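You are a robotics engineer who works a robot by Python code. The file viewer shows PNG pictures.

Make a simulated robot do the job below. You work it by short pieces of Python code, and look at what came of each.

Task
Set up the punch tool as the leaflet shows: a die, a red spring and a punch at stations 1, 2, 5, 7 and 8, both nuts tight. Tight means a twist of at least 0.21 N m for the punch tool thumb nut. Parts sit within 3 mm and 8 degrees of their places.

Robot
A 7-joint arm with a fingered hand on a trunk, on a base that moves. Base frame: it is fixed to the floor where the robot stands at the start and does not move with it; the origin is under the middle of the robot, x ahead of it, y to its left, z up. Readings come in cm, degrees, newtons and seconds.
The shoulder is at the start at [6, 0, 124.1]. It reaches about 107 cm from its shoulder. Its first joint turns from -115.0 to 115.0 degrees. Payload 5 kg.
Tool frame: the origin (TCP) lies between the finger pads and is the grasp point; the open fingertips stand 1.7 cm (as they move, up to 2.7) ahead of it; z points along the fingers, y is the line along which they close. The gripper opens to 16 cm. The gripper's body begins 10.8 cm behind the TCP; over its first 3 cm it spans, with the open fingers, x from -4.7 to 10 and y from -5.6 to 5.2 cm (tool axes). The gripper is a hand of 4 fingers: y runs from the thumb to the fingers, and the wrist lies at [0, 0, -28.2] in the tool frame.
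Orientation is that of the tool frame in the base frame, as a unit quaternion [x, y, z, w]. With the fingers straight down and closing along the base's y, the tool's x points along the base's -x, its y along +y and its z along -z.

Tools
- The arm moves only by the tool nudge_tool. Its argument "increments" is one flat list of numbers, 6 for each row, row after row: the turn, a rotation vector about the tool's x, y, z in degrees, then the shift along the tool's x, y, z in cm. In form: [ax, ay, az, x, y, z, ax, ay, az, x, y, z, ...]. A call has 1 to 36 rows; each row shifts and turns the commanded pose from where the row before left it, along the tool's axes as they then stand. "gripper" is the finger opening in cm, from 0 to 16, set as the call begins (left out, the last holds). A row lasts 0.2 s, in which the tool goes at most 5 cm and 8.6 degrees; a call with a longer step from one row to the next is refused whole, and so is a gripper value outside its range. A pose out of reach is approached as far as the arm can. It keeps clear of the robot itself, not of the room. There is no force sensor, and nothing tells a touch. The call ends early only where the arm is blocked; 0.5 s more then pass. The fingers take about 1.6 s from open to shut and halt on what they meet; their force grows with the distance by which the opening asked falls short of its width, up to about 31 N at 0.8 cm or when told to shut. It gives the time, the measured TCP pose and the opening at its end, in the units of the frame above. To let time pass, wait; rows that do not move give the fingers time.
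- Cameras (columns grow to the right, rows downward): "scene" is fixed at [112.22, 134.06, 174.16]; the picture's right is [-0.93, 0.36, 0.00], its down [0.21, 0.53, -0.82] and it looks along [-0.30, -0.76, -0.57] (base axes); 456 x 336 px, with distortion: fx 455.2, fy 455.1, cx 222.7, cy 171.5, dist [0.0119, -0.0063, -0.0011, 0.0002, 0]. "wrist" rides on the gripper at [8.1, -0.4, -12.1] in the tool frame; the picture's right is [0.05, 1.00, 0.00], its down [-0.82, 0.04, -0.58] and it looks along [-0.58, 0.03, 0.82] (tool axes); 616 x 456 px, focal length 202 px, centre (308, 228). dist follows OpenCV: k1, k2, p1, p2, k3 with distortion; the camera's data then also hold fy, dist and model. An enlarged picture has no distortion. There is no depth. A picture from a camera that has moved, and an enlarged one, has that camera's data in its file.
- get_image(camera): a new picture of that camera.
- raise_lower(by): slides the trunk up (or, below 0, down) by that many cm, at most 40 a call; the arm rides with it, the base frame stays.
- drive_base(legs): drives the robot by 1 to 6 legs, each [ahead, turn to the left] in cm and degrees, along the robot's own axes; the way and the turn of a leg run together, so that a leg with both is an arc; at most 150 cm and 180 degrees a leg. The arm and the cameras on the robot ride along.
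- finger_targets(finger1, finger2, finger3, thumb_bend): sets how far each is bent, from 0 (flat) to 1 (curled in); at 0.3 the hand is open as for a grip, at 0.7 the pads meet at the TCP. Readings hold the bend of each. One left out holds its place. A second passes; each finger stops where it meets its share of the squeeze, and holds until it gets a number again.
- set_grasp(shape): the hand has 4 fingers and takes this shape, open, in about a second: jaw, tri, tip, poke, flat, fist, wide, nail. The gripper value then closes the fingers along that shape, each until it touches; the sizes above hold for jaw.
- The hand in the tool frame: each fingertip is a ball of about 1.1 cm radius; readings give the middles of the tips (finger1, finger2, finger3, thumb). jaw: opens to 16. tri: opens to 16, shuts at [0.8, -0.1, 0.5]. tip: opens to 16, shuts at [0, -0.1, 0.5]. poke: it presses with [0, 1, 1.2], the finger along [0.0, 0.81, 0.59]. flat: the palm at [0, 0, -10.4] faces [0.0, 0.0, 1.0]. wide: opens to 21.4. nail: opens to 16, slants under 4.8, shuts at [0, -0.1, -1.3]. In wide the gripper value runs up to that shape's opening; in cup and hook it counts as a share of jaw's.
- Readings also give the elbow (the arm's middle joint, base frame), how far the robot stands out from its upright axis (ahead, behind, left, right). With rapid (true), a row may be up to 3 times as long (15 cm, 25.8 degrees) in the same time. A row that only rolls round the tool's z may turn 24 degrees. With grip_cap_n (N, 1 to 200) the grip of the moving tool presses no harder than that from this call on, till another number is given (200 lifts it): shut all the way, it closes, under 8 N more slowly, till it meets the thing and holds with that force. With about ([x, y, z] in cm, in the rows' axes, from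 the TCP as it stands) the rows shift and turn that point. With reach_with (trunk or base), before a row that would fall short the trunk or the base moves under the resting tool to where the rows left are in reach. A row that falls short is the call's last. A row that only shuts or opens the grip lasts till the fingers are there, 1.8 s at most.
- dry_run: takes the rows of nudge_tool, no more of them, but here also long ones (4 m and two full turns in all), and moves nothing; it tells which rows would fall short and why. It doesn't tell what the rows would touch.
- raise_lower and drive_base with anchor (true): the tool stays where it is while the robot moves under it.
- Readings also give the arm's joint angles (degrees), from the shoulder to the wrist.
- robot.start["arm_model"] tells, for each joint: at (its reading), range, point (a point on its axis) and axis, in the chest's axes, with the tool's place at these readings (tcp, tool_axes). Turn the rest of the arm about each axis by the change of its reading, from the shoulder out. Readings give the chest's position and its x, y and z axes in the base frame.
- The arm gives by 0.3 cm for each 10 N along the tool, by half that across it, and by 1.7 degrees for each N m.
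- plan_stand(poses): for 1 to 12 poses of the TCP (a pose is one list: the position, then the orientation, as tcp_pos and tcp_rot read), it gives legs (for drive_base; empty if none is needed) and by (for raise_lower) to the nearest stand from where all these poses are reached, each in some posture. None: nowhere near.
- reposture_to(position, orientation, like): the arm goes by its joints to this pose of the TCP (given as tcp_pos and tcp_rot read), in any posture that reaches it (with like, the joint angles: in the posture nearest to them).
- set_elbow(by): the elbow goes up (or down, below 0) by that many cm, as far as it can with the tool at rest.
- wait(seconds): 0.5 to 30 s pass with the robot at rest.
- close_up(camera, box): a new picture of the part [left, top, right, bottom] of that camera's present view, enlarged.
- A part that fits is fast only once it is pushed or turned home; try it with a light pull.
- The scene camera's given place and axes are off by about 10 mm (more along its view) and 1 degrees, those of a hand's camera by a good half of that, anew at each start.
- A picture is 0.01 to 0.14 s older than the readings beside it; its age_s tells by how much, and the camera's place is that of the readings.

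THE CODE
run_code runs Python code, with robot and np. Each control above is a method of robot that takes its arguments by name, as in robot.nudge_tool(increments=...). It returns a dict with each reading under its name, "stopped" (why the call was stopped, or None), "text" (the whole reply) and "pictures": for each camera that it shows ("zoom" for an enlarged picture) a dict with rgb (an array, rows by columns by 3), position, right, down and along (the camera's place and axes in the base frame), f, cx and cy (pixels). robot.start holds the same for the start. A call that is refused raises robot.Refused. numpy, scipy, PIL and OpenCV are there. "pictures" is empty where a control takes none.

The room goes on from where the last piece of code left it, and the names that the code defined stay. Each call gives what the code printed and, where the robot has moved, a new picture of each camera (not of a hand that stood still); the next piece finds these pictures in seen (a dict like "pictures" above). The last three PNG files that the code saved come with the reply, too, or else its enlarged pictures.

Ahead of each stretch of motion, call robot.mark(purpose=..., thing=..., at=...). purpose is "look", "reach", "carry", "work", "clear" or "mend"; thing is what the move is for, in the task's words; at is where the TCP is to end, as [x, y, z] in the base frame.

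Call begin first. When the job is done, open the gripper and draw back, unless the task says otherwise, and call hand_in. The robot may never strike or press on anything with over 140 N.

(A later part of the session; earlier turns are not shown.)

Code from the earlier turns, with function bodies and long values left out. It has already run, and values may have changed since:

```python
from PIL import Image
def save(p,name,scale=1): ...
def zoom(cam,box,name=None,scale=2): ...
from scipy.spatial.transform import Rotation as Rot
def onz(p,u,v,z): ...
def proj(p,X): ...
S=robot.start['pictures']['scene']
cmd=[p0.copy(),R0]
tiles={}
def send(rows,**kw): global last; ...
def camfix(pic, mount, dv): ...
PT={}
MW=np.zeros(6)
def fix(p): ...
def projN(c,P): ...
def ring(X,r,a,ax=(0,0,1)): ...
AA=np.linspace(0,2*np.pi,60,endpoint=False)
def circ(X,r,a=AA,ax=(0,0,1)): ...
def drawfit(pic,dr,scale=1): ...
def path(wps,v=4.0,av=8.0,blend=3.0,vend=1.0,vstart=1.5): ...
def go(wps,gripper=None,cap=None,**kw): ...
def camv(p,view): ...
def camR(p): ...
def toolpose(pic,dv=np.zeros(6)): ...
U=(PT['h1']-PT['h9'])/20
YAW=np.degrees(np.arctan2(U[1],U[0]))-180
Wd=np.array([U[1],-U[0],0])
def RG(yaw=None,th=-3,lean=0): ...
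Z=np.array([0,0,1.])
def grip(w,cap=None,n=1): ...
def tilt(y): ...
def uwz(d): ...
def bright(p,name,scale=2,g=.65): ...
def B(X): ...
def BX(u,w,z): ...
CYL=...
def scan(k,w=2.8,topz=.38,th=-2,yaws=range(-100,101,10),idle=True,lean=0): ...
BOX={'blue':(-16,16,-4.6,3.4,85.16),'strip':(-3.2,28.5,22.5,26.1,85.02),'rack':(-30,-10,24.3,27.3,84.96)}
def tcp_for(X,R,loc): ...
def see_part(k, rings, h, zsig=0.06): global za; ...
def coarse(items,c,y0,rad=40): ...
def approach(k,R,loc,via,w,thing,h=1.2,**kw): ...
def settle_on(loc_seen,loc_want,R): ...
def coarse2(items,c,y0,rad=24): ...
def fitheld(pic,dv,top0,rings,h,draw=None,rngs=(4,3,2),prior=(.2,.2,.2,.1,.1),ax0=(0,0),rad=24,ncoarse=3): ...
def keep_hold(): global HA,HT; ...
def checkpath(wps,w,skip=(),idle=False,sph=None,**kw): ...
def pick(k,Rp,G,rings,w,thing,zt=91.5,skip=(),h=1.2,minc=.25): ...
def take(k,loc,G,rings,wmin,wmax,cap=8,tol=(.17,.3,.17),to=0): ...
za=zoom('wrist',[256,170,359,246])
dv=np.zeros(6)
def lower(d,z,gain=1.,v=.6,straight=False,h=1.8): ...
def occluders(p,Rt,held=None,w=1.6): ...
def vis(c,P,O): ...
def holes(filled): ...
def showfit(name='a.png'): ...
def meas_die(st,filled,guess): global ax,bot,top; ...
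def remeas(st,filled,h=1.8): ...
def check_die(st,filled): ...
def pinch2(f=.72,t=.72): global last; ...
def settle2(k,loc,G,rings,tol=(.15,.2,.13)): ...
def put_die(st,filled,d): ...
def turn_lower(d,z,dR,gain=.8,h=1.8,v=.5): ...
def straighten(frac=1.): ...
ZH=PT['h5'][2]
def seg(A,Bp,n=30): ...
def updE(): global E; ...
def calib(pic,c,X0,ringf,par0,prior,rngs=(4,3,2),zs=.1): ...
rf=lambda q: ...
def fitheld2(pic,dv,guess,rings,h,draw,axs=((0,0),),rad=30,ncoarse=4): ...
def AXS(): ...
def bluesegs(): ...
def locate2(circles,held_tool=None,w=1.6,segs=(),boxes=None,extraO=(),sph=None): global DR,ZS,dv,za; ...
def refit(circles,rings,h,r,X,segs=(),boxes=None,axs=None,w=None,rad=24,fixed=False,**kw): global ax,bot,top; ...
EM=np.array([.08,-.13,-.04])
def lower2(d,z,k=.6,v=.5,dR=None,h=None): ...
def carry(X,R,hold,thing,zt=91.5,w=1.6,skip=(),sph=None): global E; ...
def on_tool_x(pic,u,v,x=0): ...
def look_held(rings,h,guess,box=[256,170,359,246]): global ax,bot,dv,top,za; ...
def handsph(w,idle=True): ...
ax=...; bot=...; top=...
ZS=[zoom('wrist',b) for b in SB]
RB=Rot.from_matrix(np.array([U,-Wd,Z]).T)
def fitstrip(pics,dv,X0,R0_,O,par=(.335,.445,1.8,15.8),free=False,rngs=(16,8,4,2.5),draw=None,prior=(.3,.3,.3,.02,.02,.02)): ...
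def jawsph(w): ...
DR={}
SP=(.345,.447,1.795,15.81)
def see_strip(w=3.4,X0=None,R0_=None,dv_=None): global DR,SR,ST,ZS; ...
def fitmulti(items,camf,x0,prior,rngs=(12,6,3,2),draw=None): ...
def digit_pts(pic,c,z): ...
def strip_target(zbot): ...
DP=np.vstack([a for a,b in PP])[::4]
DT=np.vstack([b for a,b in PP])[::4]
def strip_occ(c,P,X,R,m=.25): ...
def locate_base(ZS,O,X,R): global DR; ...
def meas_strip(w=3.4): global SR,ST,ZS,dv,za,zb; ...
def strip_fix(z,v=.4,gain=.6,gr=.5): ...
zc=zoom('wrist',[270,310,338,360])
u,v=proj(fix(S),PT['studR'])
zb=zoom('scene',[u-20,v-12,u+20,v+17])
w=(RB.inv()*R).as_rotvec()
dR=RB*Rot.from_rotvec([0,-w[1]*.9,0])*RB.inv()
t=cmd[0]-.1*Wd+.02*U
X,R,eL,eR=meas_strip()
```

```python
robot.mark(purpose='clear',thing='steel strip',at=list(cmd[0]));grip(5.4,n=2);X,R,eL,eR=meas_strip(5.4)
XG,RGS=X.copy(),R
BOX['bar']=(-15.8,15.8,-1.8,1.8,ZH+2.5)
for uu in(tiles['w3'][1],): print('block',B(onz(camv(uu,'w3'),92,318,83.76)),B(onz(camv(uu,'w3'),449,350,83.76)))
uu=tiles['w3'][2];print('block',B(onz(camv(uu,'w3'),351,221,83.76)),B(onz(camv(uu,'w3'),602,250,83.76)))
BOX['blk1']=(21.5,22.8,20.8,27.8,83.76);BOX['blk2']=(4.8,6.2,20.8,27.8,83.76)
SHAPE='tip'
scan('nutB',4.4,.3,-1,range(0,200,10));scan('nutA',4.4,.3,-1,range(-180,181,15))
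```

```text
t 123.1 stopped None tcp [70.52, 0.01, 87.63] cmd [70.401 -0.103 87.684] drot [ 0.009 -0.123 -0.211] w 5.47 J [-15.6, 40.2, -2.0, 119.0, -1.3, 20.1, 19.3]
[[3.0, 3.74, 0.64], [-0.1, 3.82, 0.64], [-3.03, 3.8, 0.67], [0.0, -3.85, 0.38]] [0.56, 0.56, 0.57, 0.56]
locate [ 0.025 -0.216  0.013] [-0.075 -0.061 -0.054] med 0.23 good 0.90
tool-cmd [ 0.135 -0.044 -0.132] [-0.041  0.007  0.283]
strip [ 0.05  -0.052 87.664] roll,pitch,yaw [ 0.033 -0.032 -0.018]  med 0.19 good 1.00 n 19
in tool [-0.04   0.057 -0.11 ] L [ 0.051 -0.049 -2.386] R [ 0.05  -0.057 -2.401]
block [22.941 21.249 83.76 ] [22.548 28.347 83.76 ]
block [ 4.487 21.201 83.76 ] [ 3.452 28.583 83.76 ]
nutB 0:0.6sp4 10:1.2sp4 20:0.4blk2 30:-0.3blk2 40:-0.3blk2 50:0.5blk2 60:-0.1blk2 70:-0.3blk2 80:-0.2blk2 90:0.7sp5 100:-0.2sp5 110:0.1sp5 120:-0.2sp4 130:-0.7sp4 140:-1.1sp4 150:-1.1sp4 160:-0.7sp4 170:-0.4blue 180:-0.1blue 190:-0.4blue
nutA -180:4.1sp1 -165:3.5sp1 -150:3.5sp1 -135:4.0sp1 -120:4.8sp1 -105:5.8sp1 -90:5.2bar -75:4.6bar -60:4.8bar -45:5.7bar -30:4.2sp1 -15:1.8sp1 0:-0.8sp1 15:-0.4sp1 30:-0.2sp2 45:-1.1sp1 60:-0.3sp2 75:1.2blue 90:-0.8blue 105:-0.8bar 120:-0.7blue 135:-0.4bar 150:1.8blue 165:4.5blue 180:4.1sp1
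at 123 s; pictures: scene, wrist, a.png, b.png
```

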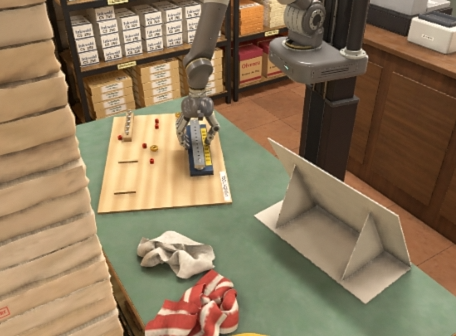

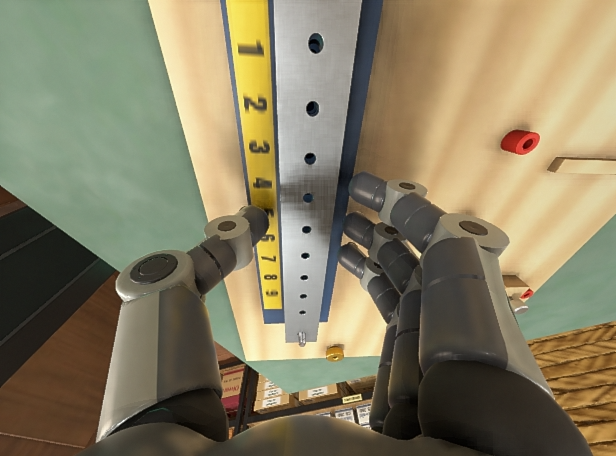

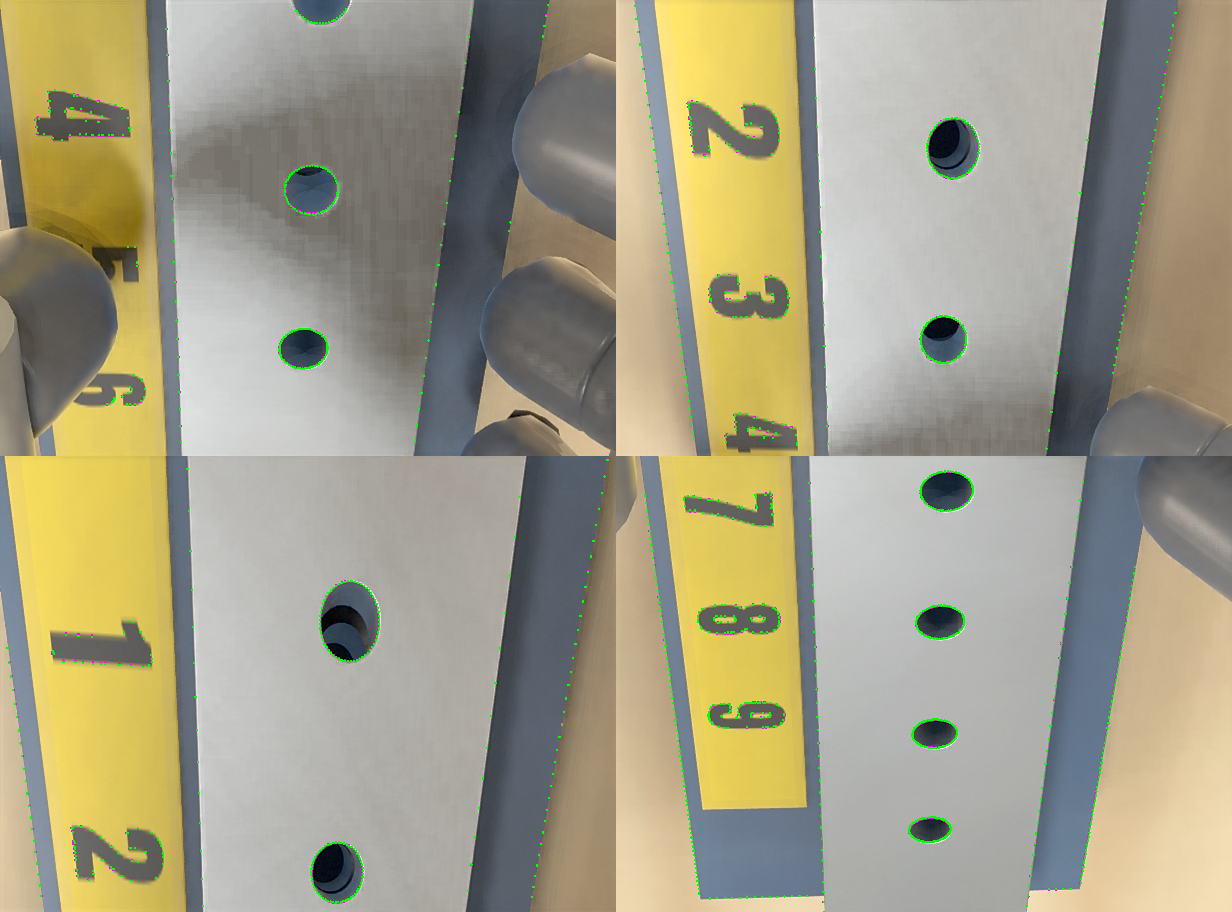

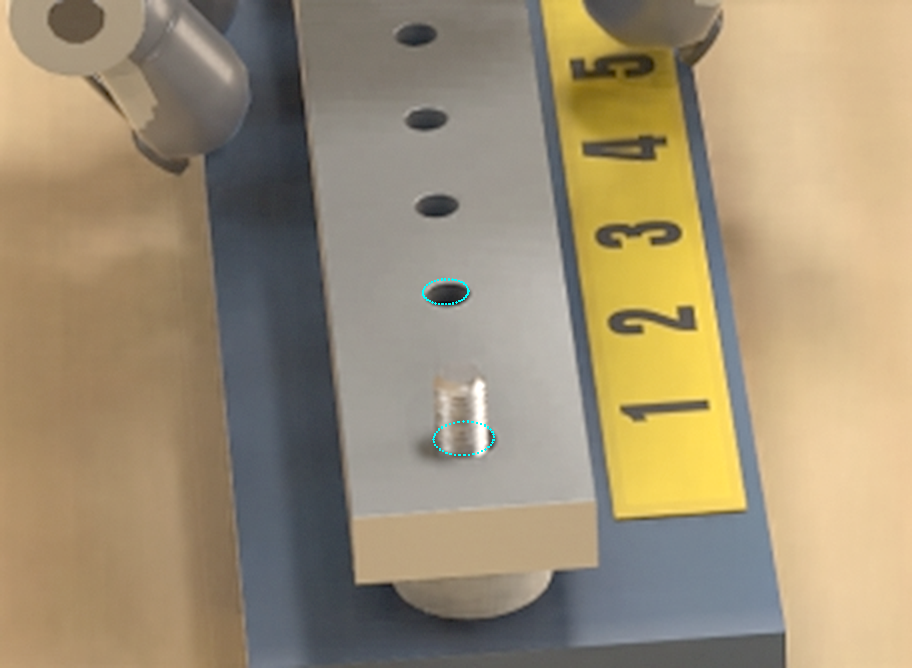

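```python
BOX['blk1']=(21.4,23,21,28.6,83.76);BOX['blk2']=(3.4,4.7,21,28.6,83.76)
zn=zoom('wrist',[312,335,358,369])
def crop(pic,X,c,half=70,s=4):
    u,v=proj(c,X).round().astype(int);a=np.pad(pic['rgb'],((half,half),(half,half),(0,0)))[v:v+2*half,u:u+2*half]
    return np.array(Image.fromarray(a).resize((2*half*s,2*half*s),Image.LANCZOS))
t2,t3=tiles['w2'][2],tiles['w3'][2];t0=tiles['w0'][0]
M=np.hstack([crop(t2,PT['nutB'],camv(t2,'w2')),crop(t3,PT['nutB']-.5*Z,camv(t3,'w3'))]);M2=np.hstack([crop(t0,PT['nutA'],camv(t0,'w0')),crop(tiles['w0'][3],PT['nutB'],camv(t0,'w0') if False else camv(tiles['w0'][3],'w0'))])
save({'rgb':np.vstack([M,M2])},'a.png');save(zn,'b.png',1.5)
```

```text
at 123 s; pictures: a.png, b.png
```

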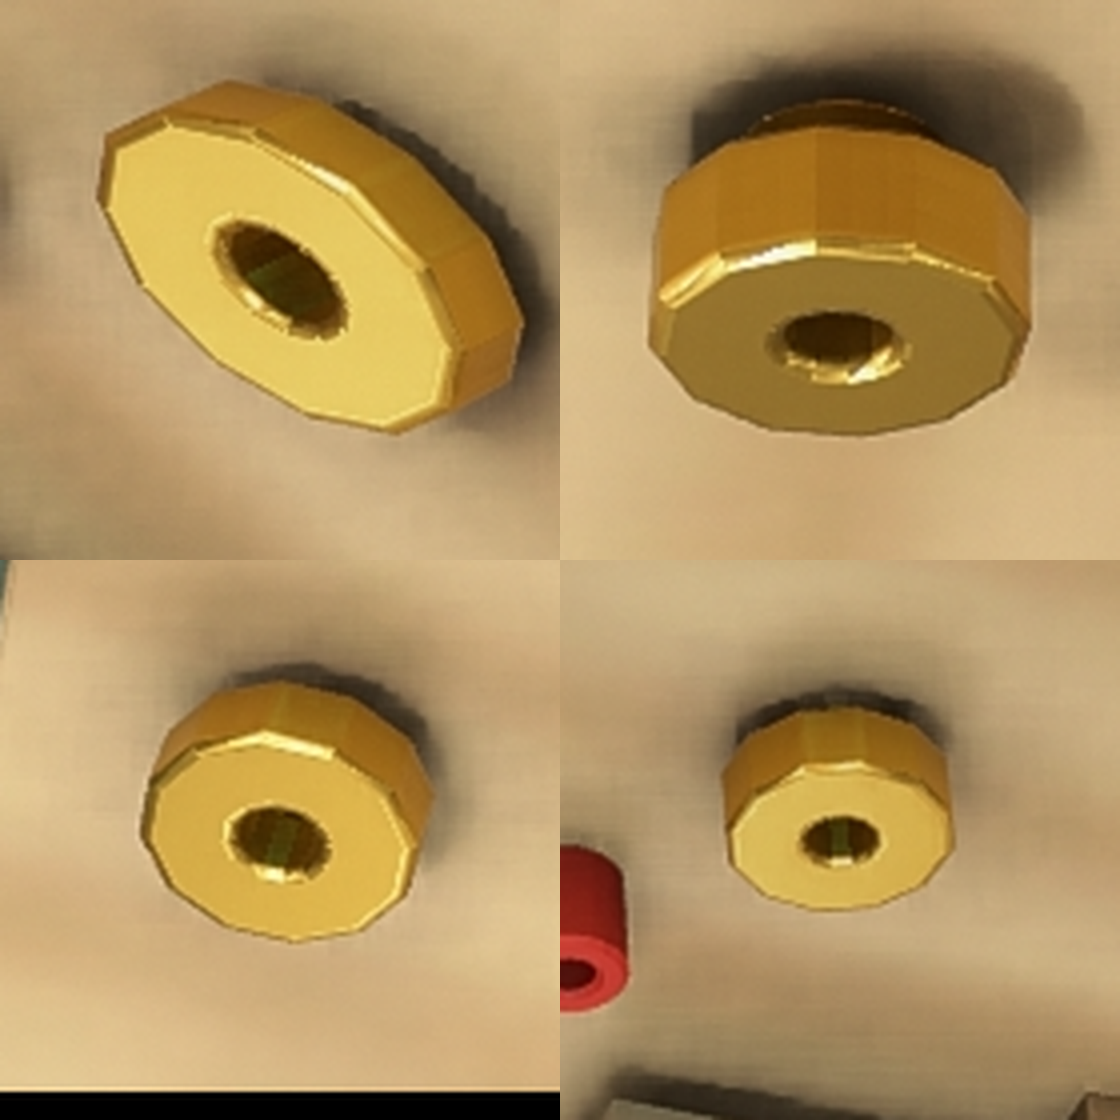

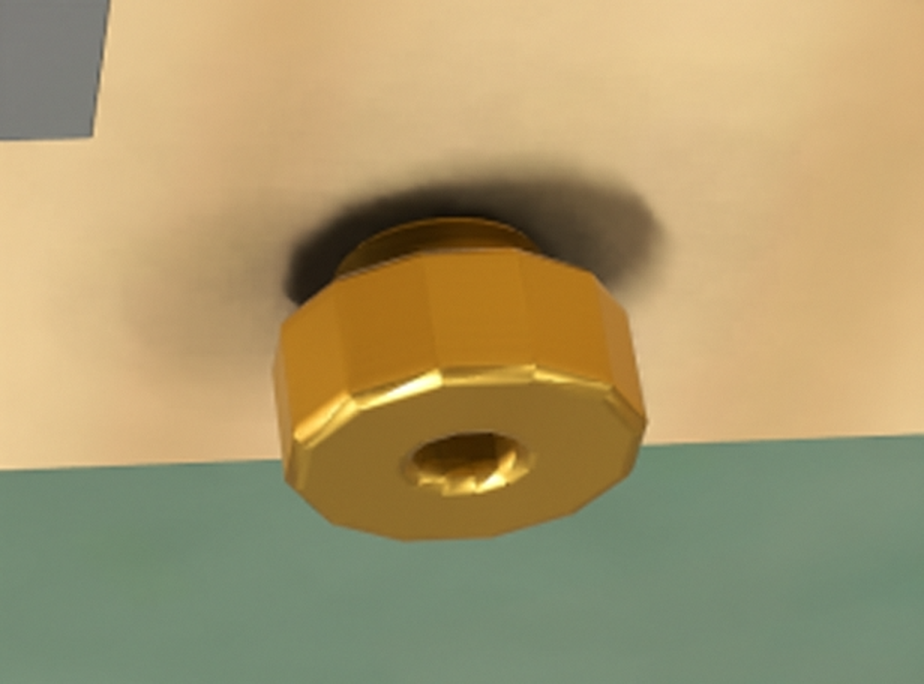

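```python
from scipy.spatial import ConvexHull
def nutV(y,q):
    # y: top centre, tilt(2), turn ; q: Ro, Rtop, chamfer depth, head depth, collar r, collar depth
    a=y[5]+np.arange(12)*np.pi/6;axx=tilt(y);b=np.arange(36)*np.pi/18
    return np.vstack([ring(y[:3],q[1],a,axx),ring(y[:3]-axx*q[2],q[0],a,axx),ring(y[:3]-axx*q[3],q[0],a,axx),ring(y[:3]-axx*q[5],q[4],b,axx)])
def nutitems(pic,c,y,q,O=(),free=False,bore=.47):
    V=nutV(y,q);h=ConvexHull(projN(c,V)).vertices;I=[];J=[];Tt=[]
    for i,j in zip(h,np.roll(h,-1)):
        if (i>=36)!=(j>=36): continue
        n=max(1,int(np.linalg.norm(V[i]-V[j])/.1))
        for t in (np.arange(n)+.5)/n: I.append(i);J.append(j);Tt.append(t)
    I,J,Tt=np.array(I),np.array(J),np.array(Tt)[:,None];P=V[I]*(1-Tt)+V[J]*Tt;m=vis(c,P,O) if len(O) else np.ones(len(P),bool);I,J,Tt=I[m],J[m],Tt[m]
    def f(x,c):
        V=nutV(x,x[6:] if free else q);T=V[J]-V[I];return V[I]*(1-Tt)+V[J]*Tt,T/np.linalg.norm(T,axis=1)[:,None]
    return [(pic,f,0)]+([(pic,lambda x,c:circ(x[:3],bore,AA[::2],tilt(x)),0)] if bore else [])
def fitnut(pic,c,y0,q,O=(),prior=(.2,.2,.1,1e-4,1e-4,.3),free=False,phis=None,draw=None,rad=0,bore=.47):
    best=None
    for ph in (phis if phis is not None else [y0[5]]):
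        y=np.r_[y0[:5],ph];qq=np.array(q,float)
        if rad: y=coarse2(nutitems(pic,c,y,qq,O,bore=bore),c,y,rad)
        for rngs in((7,4),(3,2)):
            dr={};x,e,g=fitmulti(nutitems(pic,c,y,qq,O,free,bore),lambda p,x:c,np.r_[y,qq] if free else y,np.r_[prior,[.05,.05,.02,.1,.1,.1]] if free else np.array(prior),rngs=rngs,draw=dr)
            y=x[:6];qq=x[6:] if free else qq
        if best is None or g-e*.3>best[0]: best=(g-e*.3,y,qq,e,g,dr)
    _,y,qq,e,g,dr=best
    if draw is not None: draw.setdefault(id(pic),[]).extend(dr[id(pic)])
    print('nut',B(y[:3]),'tilt',np.degrees([tilt(y)@U,tilt(y)@Wd]),'turn %.1f'%(np.degrees(y[5])%30),qq if free else '','med %.2f good %.2f'%(e,g));return y,qq
PH=np.radians([0,6,12,18,24]);NQ=[1.6,1.5,.1,1.1,1.0,1.6];outs=[]
for t,v,k in((t3,'w3','nutB'),(t2,'w2','nutB'),(t0,'w0','nutA'),(zn,None,'nutA')):
    c=camv(t,v) if v else camfix(t,MW,dv);dr={}
    y,qq=fitnut(t,c,np.r_[PT[k],0,0,0],NQ,free=True,phis=PH,draw=dr,prior=(.1,.1,.02,1e-4,1e-4,.3),rad=10,bore=0)
    o=drawfit(t,dr[id(t)]);outs.append(crop(o,PT[k]-.5*Z,c,70 if v else 140,4 if v else 2))
save({'rgb':np.vstack([np.hstack(outs[:2]),np.hstack(outs[2:])])},'a.png')
```

```text
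nut [-2.604 15.664 84.464] tilt [ 0. -0.] turn 23.9 [1.5   1.438 0.1   0.924 1.085 1.693] med 0.11 good 0.99
nut [-2.539 15.613 84.51 ] tilt [ 0. -0.] turn 24.7 [1.495 1.41  0.088 1.238 1.    1.6  ] med 0.24 good 0.91
nut [-27.496   5.893  84.438] tilt [ 0. -0.] turn 0.3 [1.505 1.486 0.085 1.251 1.    1.6  ] med 0.24 good 0.93
nut [-27.511   5.902  84.481] tilt [-0.  0.] turn 30.0 [1.498 1.434 0.076 0.901 1.065 1.656] med 0.11 good 0.95
at 123 s; pictures: a.png
```

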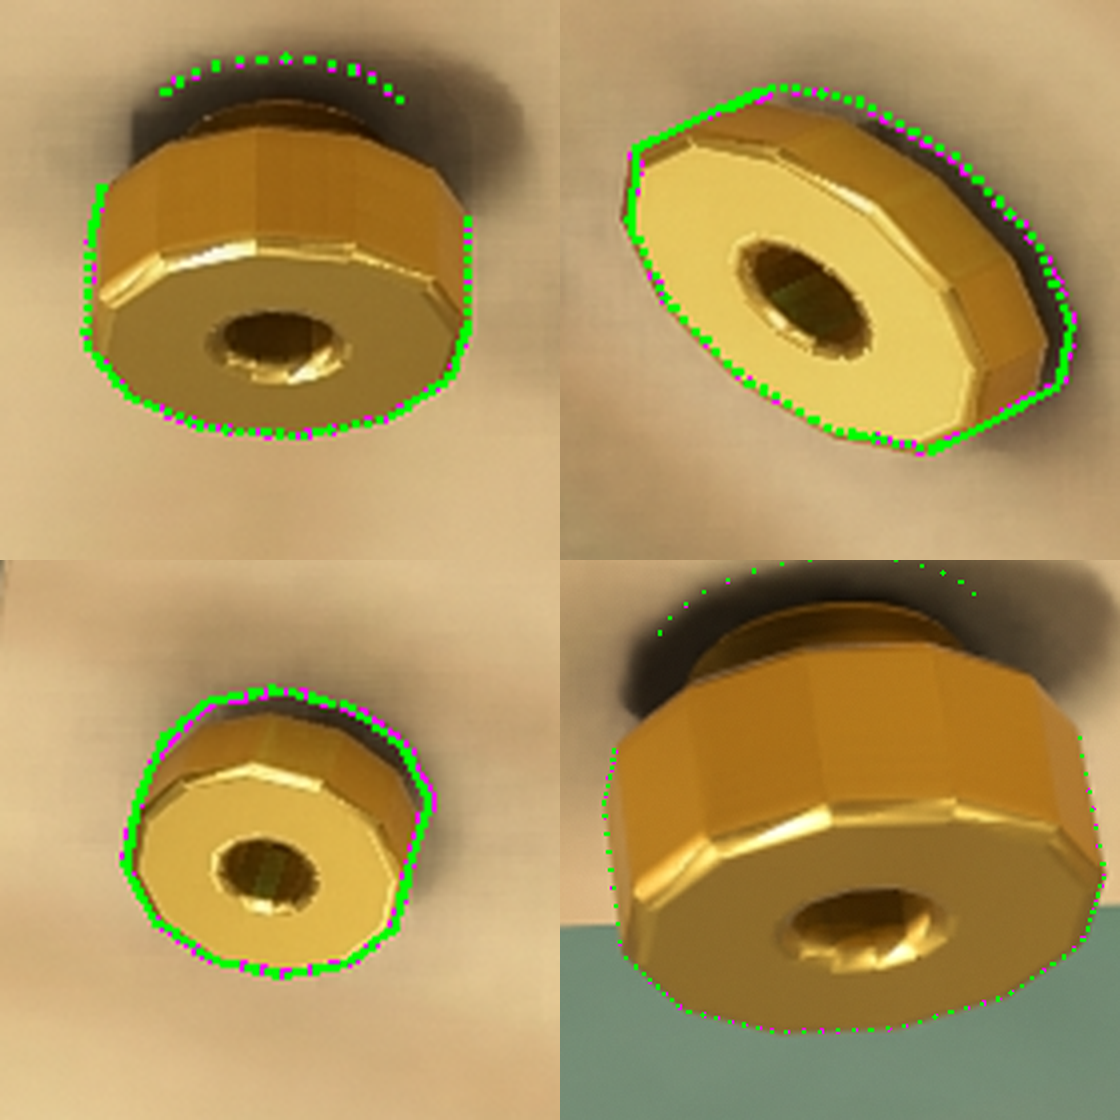

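```python
NQ=[1.5,1.42,.08,.92,.85,1.5];outs=[]
for t,v,k,ph in((t3,'w3','nutB',24),(zn,None,'nutA',0)):
    c=camv(t,v) if v else camfix(t,MW,dv);dr={};y=np.r_[PT[k]+[0.0,0.03,-.04],0,0,np.radians(ph)];qq=np.array(NQ)
    x,e,g=fitmulti(nutitems(t,c,y,qq,(),True,0),lambda p,x:c,np.r_[y,qq],np.array([.1,.1,.02,1e-4,1e-4,.1,.02,.03,.02,.05,.05,.05]),rngs=(3,2.5,2),draw=dr);print(x,e,g)
    o=drawfit(t,dr[id(t)]);outs.append(crop(o,PT[k]-.5*Z,c,70 if v else 140,4 if v else 2))
save({'rgb':np.hstack(outs)},'a.png')
scan('nutB',4.2,.3,-1,(-6,24,54,84));scan('nutB',4.2,.3,-1,(-6,24,54,84),idle=False)
```

```text
[85.073 -6.815 84.475  0.     0.     0.411  1.497  1.429  0.08   0.922  0.853  1.506] 0.08811248719992903 0.9880952380952381
[ 69.191 -28.37   84.476   0.      0.     -0.013   1.499   1.425   0.081   0.922   0.852   1.493] 0.09372952766337243 1.0
nutB -6:0.2sp4 24:-0.3blk2 54:-0.3blk2 84:1.2sp5
nutB -6:0.2sp4 24:1.7blk2 54:1.9blk2 84:1.3sp5
at 123 s; pictures: a.png
```

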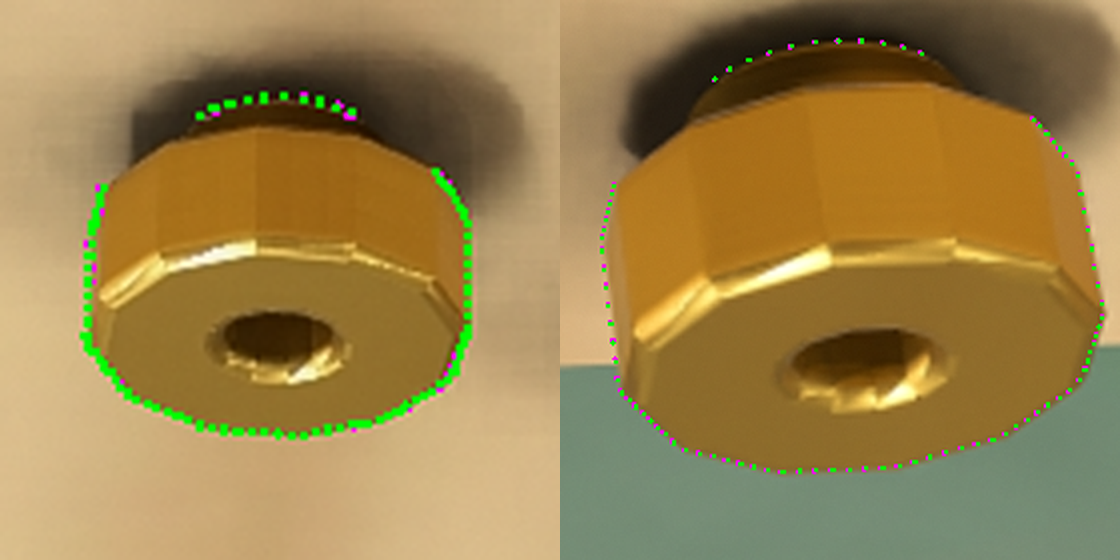

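```python
NQ=[1.498,1.425,.08,.922,.852,1.5];PT['nutB'][2]=PT['nutA'][2]=84.47;NPH={'nutB':np.radians(23.8),'nutA':np.radians(29.6)}
GNut=np.array([0,-.03,.36])
def see_nut(k,box=None):
    global za,NY
    w0=robot.get_image(camera='wrist')['pictures']['wrist'];u,v=proj(fix(w0),PT[k]);za=zoom('wrist',[u-51.5,v-42,u+51.5,v+34]);dr={};p,Rt=toolpose(za)
    y,_=fitnut(za,fix(za),np.r_[PT[k],0,0,NPH[k]],NQ,draw=dr,rad=30,bore=0,prior=(.3,.3,.08,1e-4,1e-4,.1));NY=y
    loc=Rt.inv().apply(y[:3]-p);print('in tool',loc,'tool-cmd',p-cmd[0]);save(drawfit(za,dr[id(za)],1.5),'a.png');return loc
E=EM*.5;Rp=RG(YAW+84,-1);tgt=tcp_for(PT['nutB'],Rp,GNut)
robot.mark(purpose='reach',thing='thumb nut',at=list(tgt))
up=cmd[0].copy();up[2]=91.3
r=go([(up,cmd[1]),(np.r_[tgt[:2],91.3],Rp)],vend=1.5,blend=1.5)
r=robot.set_grasp(shape='tip');last=r;SHAPE='tip'
r=send(path([(tgt+5*Z,Rp)],v=.3,vstart=.3,vend=.3)+[[0]*6]*0,gripper=4.2) if False else None
rows=path([(tgt+1.3*Z,Rp)],v=.7,vstart=.2,vend=.6);print(len(rows))
r=send(rows,gripper=4.2);print(r['fingertips'])
loc=see_nut('nutB')
```

```text
t 126.4 stopped None tcp [84.96, -6.68, 91.14] cmd [85.082 -6.678 91.3  ] drot [ 0.191  0.035 -0.138] w 5.43 J [8.6, 51.0, 18.2, 89.3, -32.7, 49.7, -65.8]
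8
t 129.4 stopped None tcp [85.15, -6.65, 86.12] cmd [85.082 -6.678 86.15 ] drot [ 0.19   0.034 -0.117] w 4.81 J [7.6, 56.2, 16.9, 87.9, -32.9, 45.0, -63.4]
[[3.08, 12.14, -1.17], [0.01, 3.23, 0.59], [-2.99, 12.3, -1.29], [0.0, -3.95, 0.52]]
nut [-2.609 15.694 84.526] tilt [-0.  0.] turn 23.9  med 0.41 good 0.77
in tool [-0.031 -0.109  1.654] tool-cmd [ 0.015 -0.075  0.031]
at 129 s; pictures: scene, wrist, a.png
```

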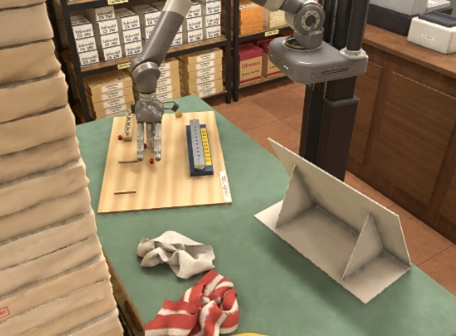

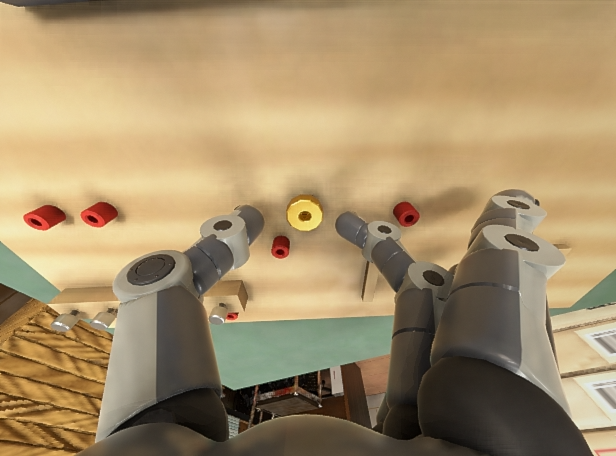

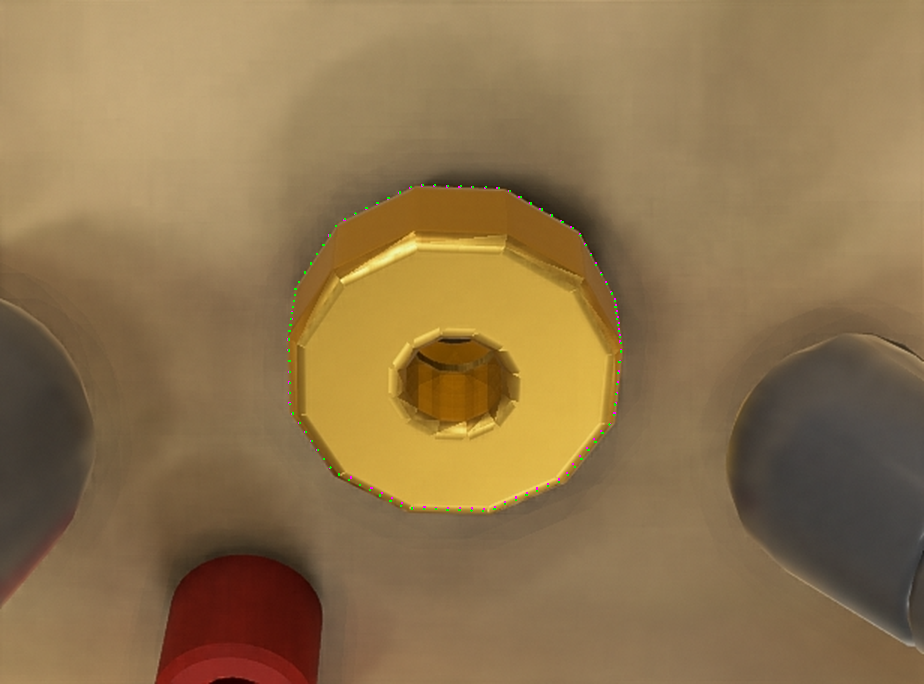

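```python
def satpic(p):
    a=np.array(p['rgb']).astype(float)+4;s=np.clip((a[:,:,0]-a[:,:,2])/(a[:,:,0]+a[:,:,2]),0,.6)*400
    q={k:v for k,v in p.items() if k!='_g'};q['rgb']=np.dstack([s]*3).astype(np.uint8);return q
_nutitems=nutitems
def nutitems(pic,c,y,q,O=(),free=False,bore=0): return [(a,b,-1) for a,b,_ in _nutitems(pic,c,y,q,O,free,0)]
def see_nut(k,box=None):
    global za,NY
    w0=robot.get_image(camera='wrist')['pictures']['wrist'];u,v=proj(fix(w0),PT[k]);za=zoom('wrist',[u-51.5,v-42,u+51.5,v+34]);dr={};p,Rt=toolpose(za);sp=satpic(za)
    y,_=fitnut(sp,fix(za),np.r_[PT[k],0,0,NPH[k]],NQ,draw=dr,rad=30,bore=0,prior=(.3,.3,.08,1e-4,1e-4,.1));NY=y
    loc=Rt.inv().apply(y[:3]-p);print('in tool',loc,'tool-cmd',p-cmd[0]);save({'rgb':np.hstack([drawfit(za,dr[id(sp)])['rgb'],sp['rgb']])},'a.png');return loc
loc=see_nut('nutB')
GNut=np.array([0,-.03,.38]);settle_on(GNut+(loc-GNut)*[.7,.7,1],GNut,cmd[1]);loc=see_nut('nutB');print(last['fingertips'])
```

```text
nut [-2.615 15.723 84.531] tilt [-0.  0.] turn 24.4  med 0.17 good 1.00
in tool [-0.06  -0.112  1.649] tool-cmd [ 0.015 -0.075  0.031]
t 130.3 stopped None tcp [85.19, -6.66, 84.92] cmd [85.108 -6.726 84.88 ] drot [ 0.19   0.034 -0.117] w 4.35 J [7.4, 57.6, 16.5, 87.5, -32.9, 44.0, -62.9]
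nut [-2.504 15.665 84.481] tilt [-0. -0.] turn 24.4  med 0.14 good 1.00
in tool [-0.077 -0.002  0.367] tool-cmd [-0.084  0.017 -0.032]
[[3.0, 12.44, -1.28], [0.04, 3.15, 0.59], [-2.93, 12.37, -1.48], [-0.04, -3.39, 0.43]]
at 130 s; pictures: scene, wrist, a.png
```

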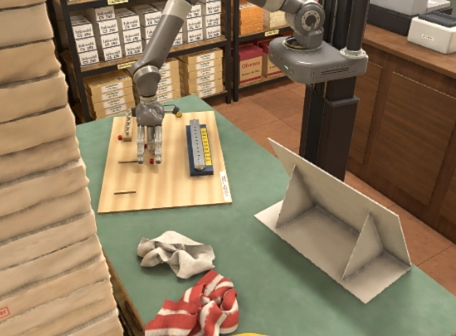

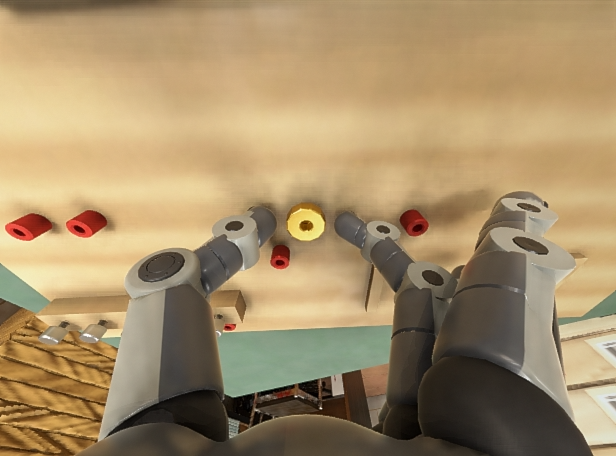

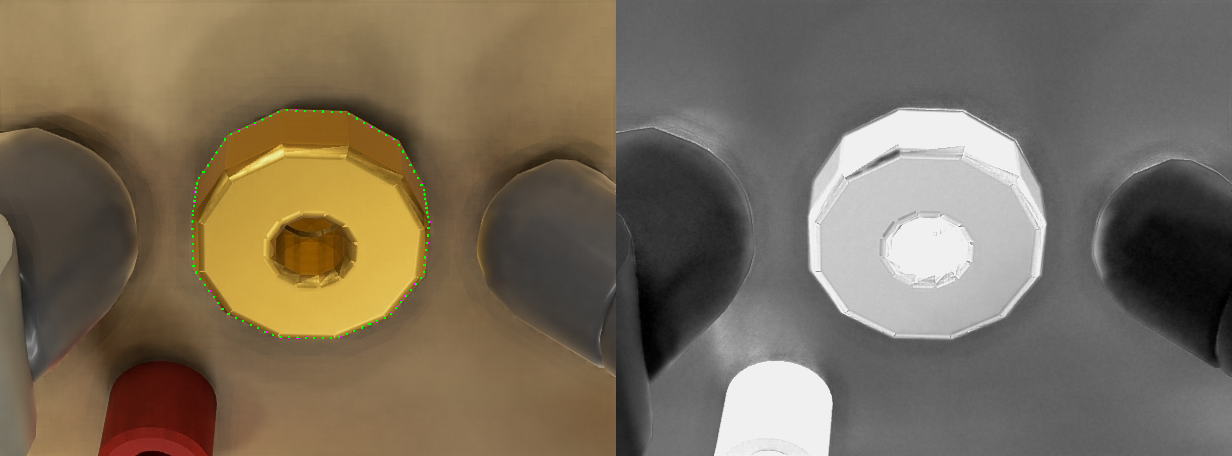

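```python
def poly(y,r,dz=0,n=4):
    a=y[5]+np.arange(13)*np.pi/6;V=ring(y[:3]-tilt(y)*dz,r,a,tilt(y));t=((np.arange(n)+.5)/n*.7+.15)[None,:,None]
    P=(V[:-1,None]*(1-t)+V[1:,None]*t).reshape(-1,3);T=np.repeat(np.diff(V,axis=0),n,0);return P,T/np.linalg.norm(T,axis=1)[:,None]
c=fix(za);sp=satpic(za)
RTOP=fitmulti([(sp,lambda x,c:poly(NY,x[0]),1)],lambda p,x:c,[1.425],np.array([.1]),rngs=(3,2));RBORE=fitmulti([(sp,lambda x,c:poly(NY,x[0]),-1)],lambda p,x:c,[.57],np.array([.1]),rngs=(4,2));print(RTOP,RBORE);RTOP=RTOP[0][0];RBORE=RBORE[0][0]
def tipO(p,Rt,ft=None):
    ft=ft or last['fingertips'];return [(p+Rt.apply(ft[1]),1.2),(p+Rt.apply(ft[3]),1.38)]
def heldnut(pic,dv,draw,rad=16,phis=(0,),tp=.08,O=None,axs=None):
    global top,ax,bot,NY,HN_
    c=camfix(pic,MW,dv);p,Rt=toolpose(pic,dv);O=tipO(p,Rt) if O is None else O;sp=satpic(pic);a=Rt.apply(HA);e=Rt.apply(HN_);best=None
    for dph in phis:
      for a0 in (axs or [a[:2]/a[2]]):
        y=np.r_[p+Rt.apply(HT),a0,np.arctan2(e[1],e[0])+np.radians(dph)]
        def its(y):
            I=nutitems(sp,c,y,NQ,O)
            for r,sg in((RTOP,1),(RBORE,-1)):
                P=poly(y,r)[0];m=vis(c,P,O)
                if r==RTOP: m&=vis(c,P+tilt(y)*.1,O)
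                I.append((sp,(lambda x,c,r=r,m=m:tuple(v[m] for v in poly(x,r))),sg))
            return I
        if rad: y=coarse2(its(y),c,y,rad)
        for rngs in((6,4),(3,2)):
            dr={};y,e_,g=fitmulti(its(y),lambda p,x:c,y,np.array([.2,.2,.2,tp,tp,.2]),rngs=rngs,draw=dr)
        if best is None or g-.3*e_>best[0]: best=(g-.3*e_,y,e_,g,dr)
    _,y,e_,g,dr=best;draw.setdefault(id(pic),[]).extend(dr[id(sp)]);NY=y;top=y[:3];ax=tilt(y);bot=top-1.5*ax
    HN_=Rt.inv().apply([np.cos(y[5]),np.sin(y[5]),0])
    print('nut top',B(top),'tilt',np.degrees([ax@U,ax@Wd]),'turn %.1f'%(np.degrees(y[5])%30),'in hand %.1f'%(np.degrees(np.arctan2(HN_[1],HN_[0]))%30),'in tool',Rt.inv().apply(top-p),'med %.2f good %.2f'%(e_,g))
def look_nut(**kw):
    global za,dv
    za=zoom('wrist',[256,177,359,253]);dv=np.zeros(6);dr={};heldnut(za,dv,dr,**kw);keep_hold();save(drawfit(za,dr[id(za)],1.5),'a.png')
p,Rt=toolpose(za);HT=loc.copy();HA=Rt.inv().apply(Z);HN_=Rt.inv().apply([np.cos(NY[5]),np.sin(NY[5]),0])
r=grip(0,10)
robot.mark(purpose='carry',thing='thumb nut',at=list(cmd[0]+2.5*Z))
r=send([[0]*6]+path([(cmd[0]+2.5*Z,cmd[1])],v=.8,vstart=.5,vend=.8));print(r['fingertips'])
look_nut(rad=24,axs=AXS()[:3])
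```

```text
(array([1.437]), 0.8889612825664656, 0.25) (array([0.584]), 0.5940307016398422, 0.75)
t 132.0 stopped None tcp [85.19, -6.63, 84.94] cmd [85.108 -6.726 84.88 ] drot [ 0.19   0.034 -0.117] w 2.61 J [7.4, 57.5, 16.5, 87.5, -32.9, 43.9, -62.9]
[[2.97, 10.6, -0.05], [-0.02, 2.13, 0.59], [-3.01, 11.0, -0.3], [0.04, -2.69, 0.4]] [0.16, 0.65, 0.14, 0.63]
t 133.5 stopped None tcp [85.1, -6.72, 87.29] cmd [85.108 -6.726 87.38 ] drot [ 0.077  0.055 -0.117] w 2.61 J [8.7, 55.3, 18.4, 88.1, -34.5, 46.4, -63.0]
[[2.98, 10.34, 0.19], [-0.02, 2.13, 0.59], [-2.96, 9.52, 0.43], [0.04, -2.69, 0.4]]
nut top [-2.579 15.863 86.902] tilt [-1.156  0.684] turn 24.1 in hand 15.1 in tool [-0.081 -0.156  0.41 ] med 0.25 good 0.64
at 133 s; pictures: scene, wrist, a.png
```

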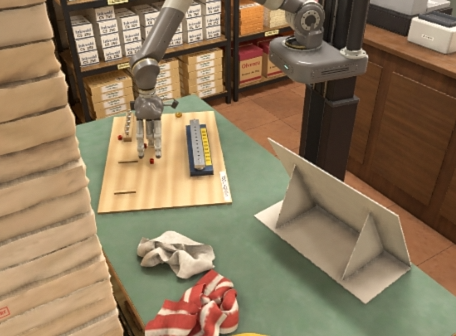

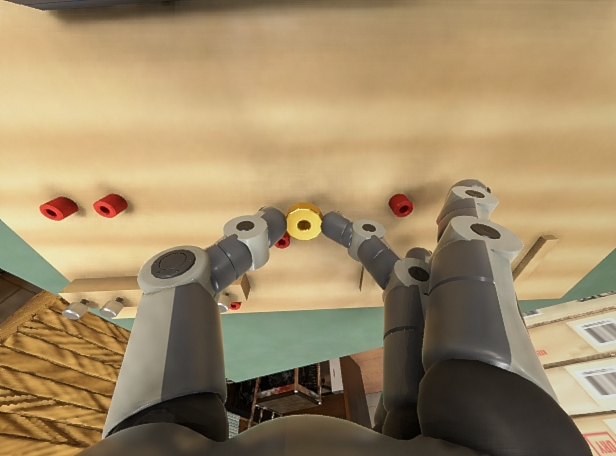

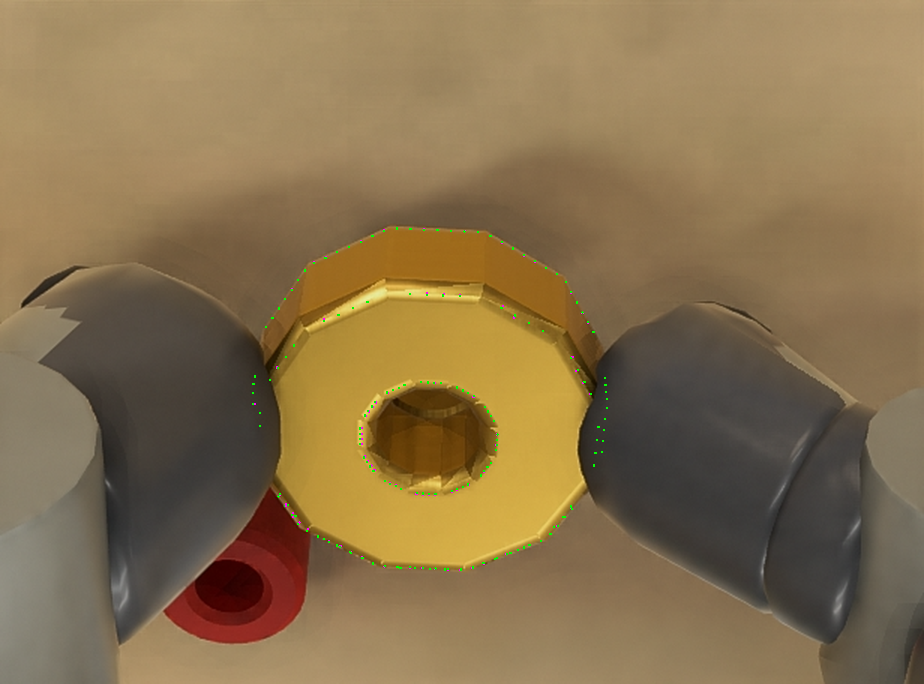

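```python
CYL.pop('nutB')
def vis(c,P,O):
    o=c['position'];D=P-o;L=np.linalg.norm(D,axis=1);D=D/L[:,None];ok=np.ones(len(P),bool)
    for X,r in O:
        s=D@(X-o);d2=np.maximum(np.sum((X-o)**2)-s*s,0);ok&=~((d2<r*r)&(s-np.sqrt(np.maximum(r*r-d2,0))<L))
    return ok
XG=BX(.05,-.052,ZH+2.5);RGS=RB
for i in range(1,10): PT['g%d'%i]=XG+(5-i)*2.5*U
def locate_bar(boxes,O=(),skipholes=(),w=3.0,held=None,x0s=None):
    global ZS,za,dv,DR
    ZS=[zoom('wrist',b) for b in boxes];za=ZS[0];c=fix(za);p,Rt=toolpose(za)
    O=[(p+Rt.apply(l),r+.25) for l,r in handsph(w,False)]+list(O)+[(p+Rt.apply(f),1.5) for f in (last['fingertips'][0],last['fingertips'][2])]
    if held is not None:
        tp,a,h,r=held;O+=[(p+Rt.apply(tp-a*s),r*1.1+.1) for s in np.linspace(0.1,h-.1,6)]
    for k,(T,r) in CYL.items():
        if k.startswith('stud'): O+=[(T-Z*s,.55) for s in np.linspace(0,1.2,4)]
        if k.startswith('on'): O+=[(T-Z*s,r*1.12) for s in np.arange(0,T[2]-XG[2]-.2,.4)]
    inb=lambda pic,P:(lambda uv:(uv[:,0]>8)&(uv[:,0]<608)&(uv[:,1]>8)&(uv[:,1]<448)&((P-c['position'])@c['along']>2))(projN(fix(pic),P))
    F=[(*circ(PT['g%d'%i],SP[0]),0,False) for i in range(1,10) if i not in skipholes]
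    F+=[(*seg(XG-15.5*U+s*SP[2]*Wd,XG+15.5*U+s*SP[2]*Wd,160),0,False) for s in(-1,1)]+[(*seg(XG+s*SP[3]*U-1.6*Wd,XG+s*SP[3]*U+1.6*Wd,24),0,False) for s in(-1,1)]
    F+=[(*seg(A,Bp,int(np.linalg.norm(A-Bp)/.3)),0,True) for A,Bp in bluesegs()]+[(DP[::2],DT[::2],2,True)]
    items=[]
    for P,T,sg,under in F:
        m0=vis(c,P,O)
        if under: m0&=~strip_occ(c,P,XG,RGS)
        for pic in ZS:
            m=m0&inb(pic,P)
            if m.sum()>6: items.append((pic,(lambda x,c,P=P[m],T=T[m]:(P,T)),sg))
    best=None
    for rngs,x00 in (((16,8,4,2.5),np.r_[0,0,0,0,-.06,-.06]),((26,14,7,3,2.5),np.zeros(6)),((8,4,2.5),np.r_[0,0,0,0,-.1,-.1])):
        dr={};x,e,q=fitmulti(items,lambda p,x:camfix(p,MW,x),x00,np.array([.002]*3+[.2]*3),rngs=rngs,draw=dr)
        if best is None or q>best[2]: best=(x,e,q,dr)
        if q>.8: break
    dv,e,q,DR=best;p,Rt=toolpose(za,dv)
    print('locate',np.degrees(dv[:3]),dv[3:],'med %.2f good %.2f n %d'%(e,q,len(items)),'tool-cmd',p-cmd[0]);return p,Rt
def heldnut(pic,dv,draw,rad=16,phis=(0,),tp=.08,O=None,axs=None):
    global top,ax,bot,NY,HN_
    c=camfix(pic,MW,dv);p,Rt=toolpose(pic,dv);O=tipO(p,Rt) if O is None else O;sp=satpic(pic);a=Rt.apply(HA);e=Rt.apply(HN_);best=None
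    for dph in phis:
      for a0 in (axs or [a[:2]/a[2]]):
        y=np.r_[p+Rt.apply(HT),a0,np.arctan2(e[1],e[0])+np.radians(dph)]
        def its(y): return nutitems(sp,c,y,NQ,O)+[(sp,(lambda x,c:poly(x,RBORE,n=2)),-1)]
        if rad: y=coarse2(its(y),c,y,rad)
        for rngs in((6,4),(3,2)):
            dr={};y,e_,g=fitmulti(its(y),lambda p,x:c,y,np.array([.2,.2,.2,tp,tp,.2]),rngs=rngs,draw=dr)
        if best is None or g-.3*e_>best[0]: best=(g-.3*e_,y,e_,g,dr)
    _,y,e_,g,dr=best;draw.setdefault(id(pic),[]).extend(dr[id(sp)]);NY=y;top=y[:3];ax=tilt(y);bot=top-1.5*ax
    HN_=Rt.inv().apply([np.cos(y[5]),np.sin(y[5]),0])
    print('nut top',B(top),'tilt',np.degrees([ax@U,ax@Wd]),'turn %.1f'%(np.degrees(y[5])%30),'in hand %.1f'%(np.degrees(np.arctan2(HN_[1],HN_[0]))%30),'in tool',Rt.inv().apply(top-p),'med %.2f good %.2f'%(e_,g))
look_nut(rad=6)
NB=([256,177,359,253],[225,85,385,204],[215,150,395,283],[225,0,385,119])
def meas_nut(stud,**kw):
    locate_bar(NB,held=(HT,HA,1.3,1.5),w=2.8);heldnut(za,dv,DR,**kw);keep_hold();d=bot-PT[stud];print('foot - stud top',uwz(d));showfit();return d
r=carry(PT['studL']+0.7*Z,RG(YAW+180,-1),HT-1.5*HA,'thumb nut',zt=92.3,w=2.8,skip=('studL',));print(r['text'])
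d=meas_nut('studL')
```

```text
nut top [-2.579 15.862 86.904] tilt [-1.119  0.72 ] turn 24.2 in hand 15.0 in tool [-0.079 -0.156  0.408] med 0.19 good 0.93
path clearance (2.1, 'bar', 16) every row is in reach
t 137.3 stopped None tcp [73.99, 13.54, 91.44] cmd [74.021 13.367 91.507] drot [-0.237 -0.082 -0.031] w 2.61 J [1.6, 50.6, 36.9, 100.8, -54.1, 50.9, -123.5]
t: 137.3
tcp_pos: [73.99, 13.54, 91.44]
tcp_rot: [-0.609, 0.793, 0.009, -0.006]
gripper_width: 2.61
shape: tip
bend: [0.18, 0.65, 0.27, 0.63]
fingertips: [[2.98, 10.34, 0.19], [-0.02, 2.13, 0.59], [-2.96, 9.52, 0.43], [0.04, -2.69, 0.4]]
joint angles: [1.6, 50.6, 36.9, 100.8, -54.1, 50.9, -123.5]
elbow: [56.0, -9.39, 146.18]
joints allow a turn about the tool's z of: [360.0, -50.0]
trunk travel left (down, up): [-85.0, 14.0]
robot x, y, heading: [18.14, -10.12, -1.3]
stands out: [63.6, 30.2, 34.5, 34.5]
chest position: [18.17, -10.03, 124.02]
chest axes: [[0.9997, -0.0229, 0.0001], [0.0229, 0.9997, -0.0001], [-0.0001, 0.0001, 1.0]]
locate [-0.025  0.114 -0.027] [-0.006  0.104 -0.132] med 0.20 good 0.99 n 24 tool-cmd [ 0.072  0.068 -0.076]
nut top [14.221 -0.026 90.991] tilt [0.164 2.283] turn 0.3 in hand 14.7 in tool [-0.087 -0.164  0.436] med 0.15 good 0.72
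foot - stud top [ 0.216 -0.086  0.635]
at 137 s; pictures: scene, wrist, a.png
```

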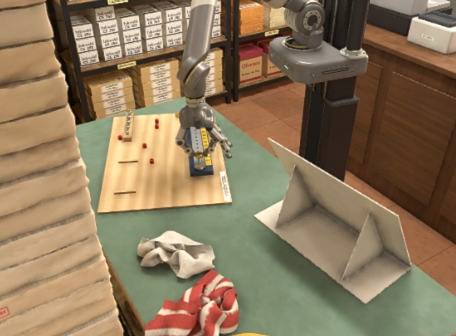

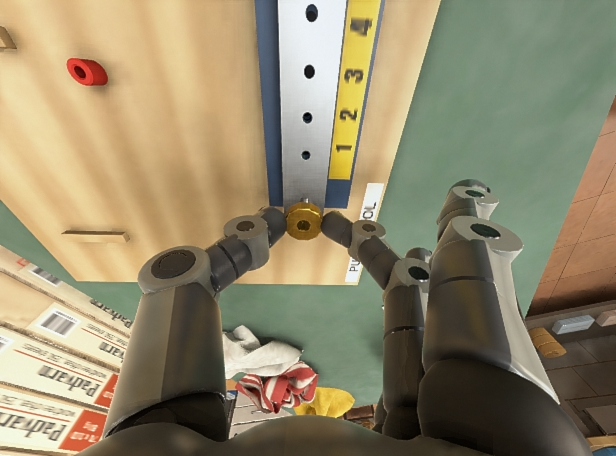

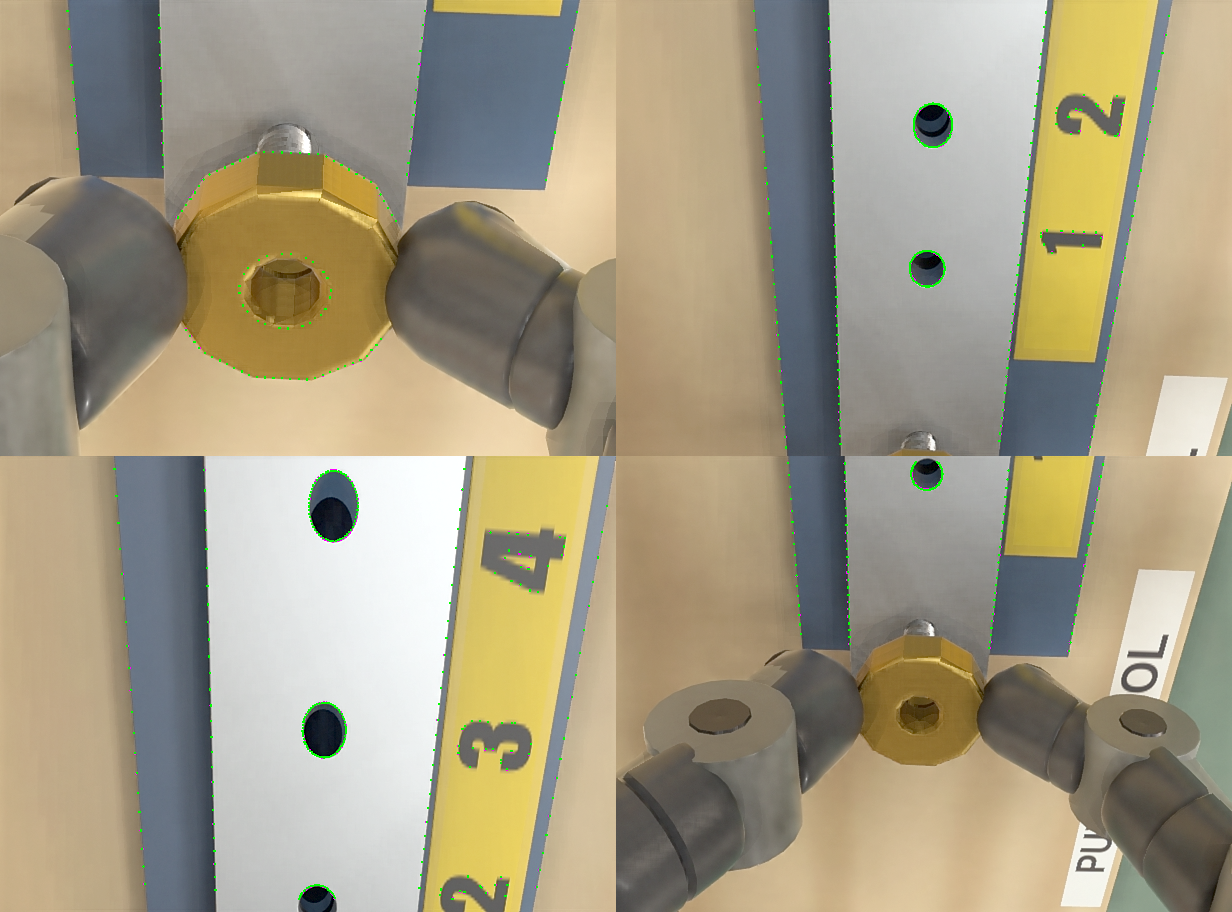

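```python
def lower3(d,z,gain=.75,v=.4,dR=None,h=1.5):
    t=cmd[0]-[gain*d[0],gain*d[1],d[2]-z];R1=cmd[1]
    if dR is not None: R1=dR*cmd[1];b=HT-h*HA;t=t+cmd[1].apply(b)-R1.apply(b)
    return go([(np.r_[t[:2],cmd[0][2]+.35*(t[2]-cmd[0][2])],R1),(t,R1)],vstart=v*.8,vend=v*.6,v=v,blend=.1,av=3)
lower3(d,.15,dR=straighten(.75));d=meas_nut('studL',rad=6)
```

```text
t 138.1 stopped None tcp [74.13, 13.25, 90.86] cmd [73.984 13.204 91.018] drot [-0.273 -0.261  0.134] w 2.61 J [0.8, 50.0, 35.7, 102.5, -55.4, 48.0, -120.4]
locate [-0.01   0.087 -0.046] [ 0.064  0.074 -0.054] med 0.20 good 0.98 n 23 tool-cmd [ 0.117 -0.024 -0.091]
nut top [13.98   0.062 90.488] tilt [0.027 0.634] turn 0.4 in hand 14.6 in tool [-0.089 -0.164  0.44 ] med 0.14 good 0.72
foot - stud top [-0.02   0.045  0.131]
at 138 s; pictures: scene, wrist, a.png
```

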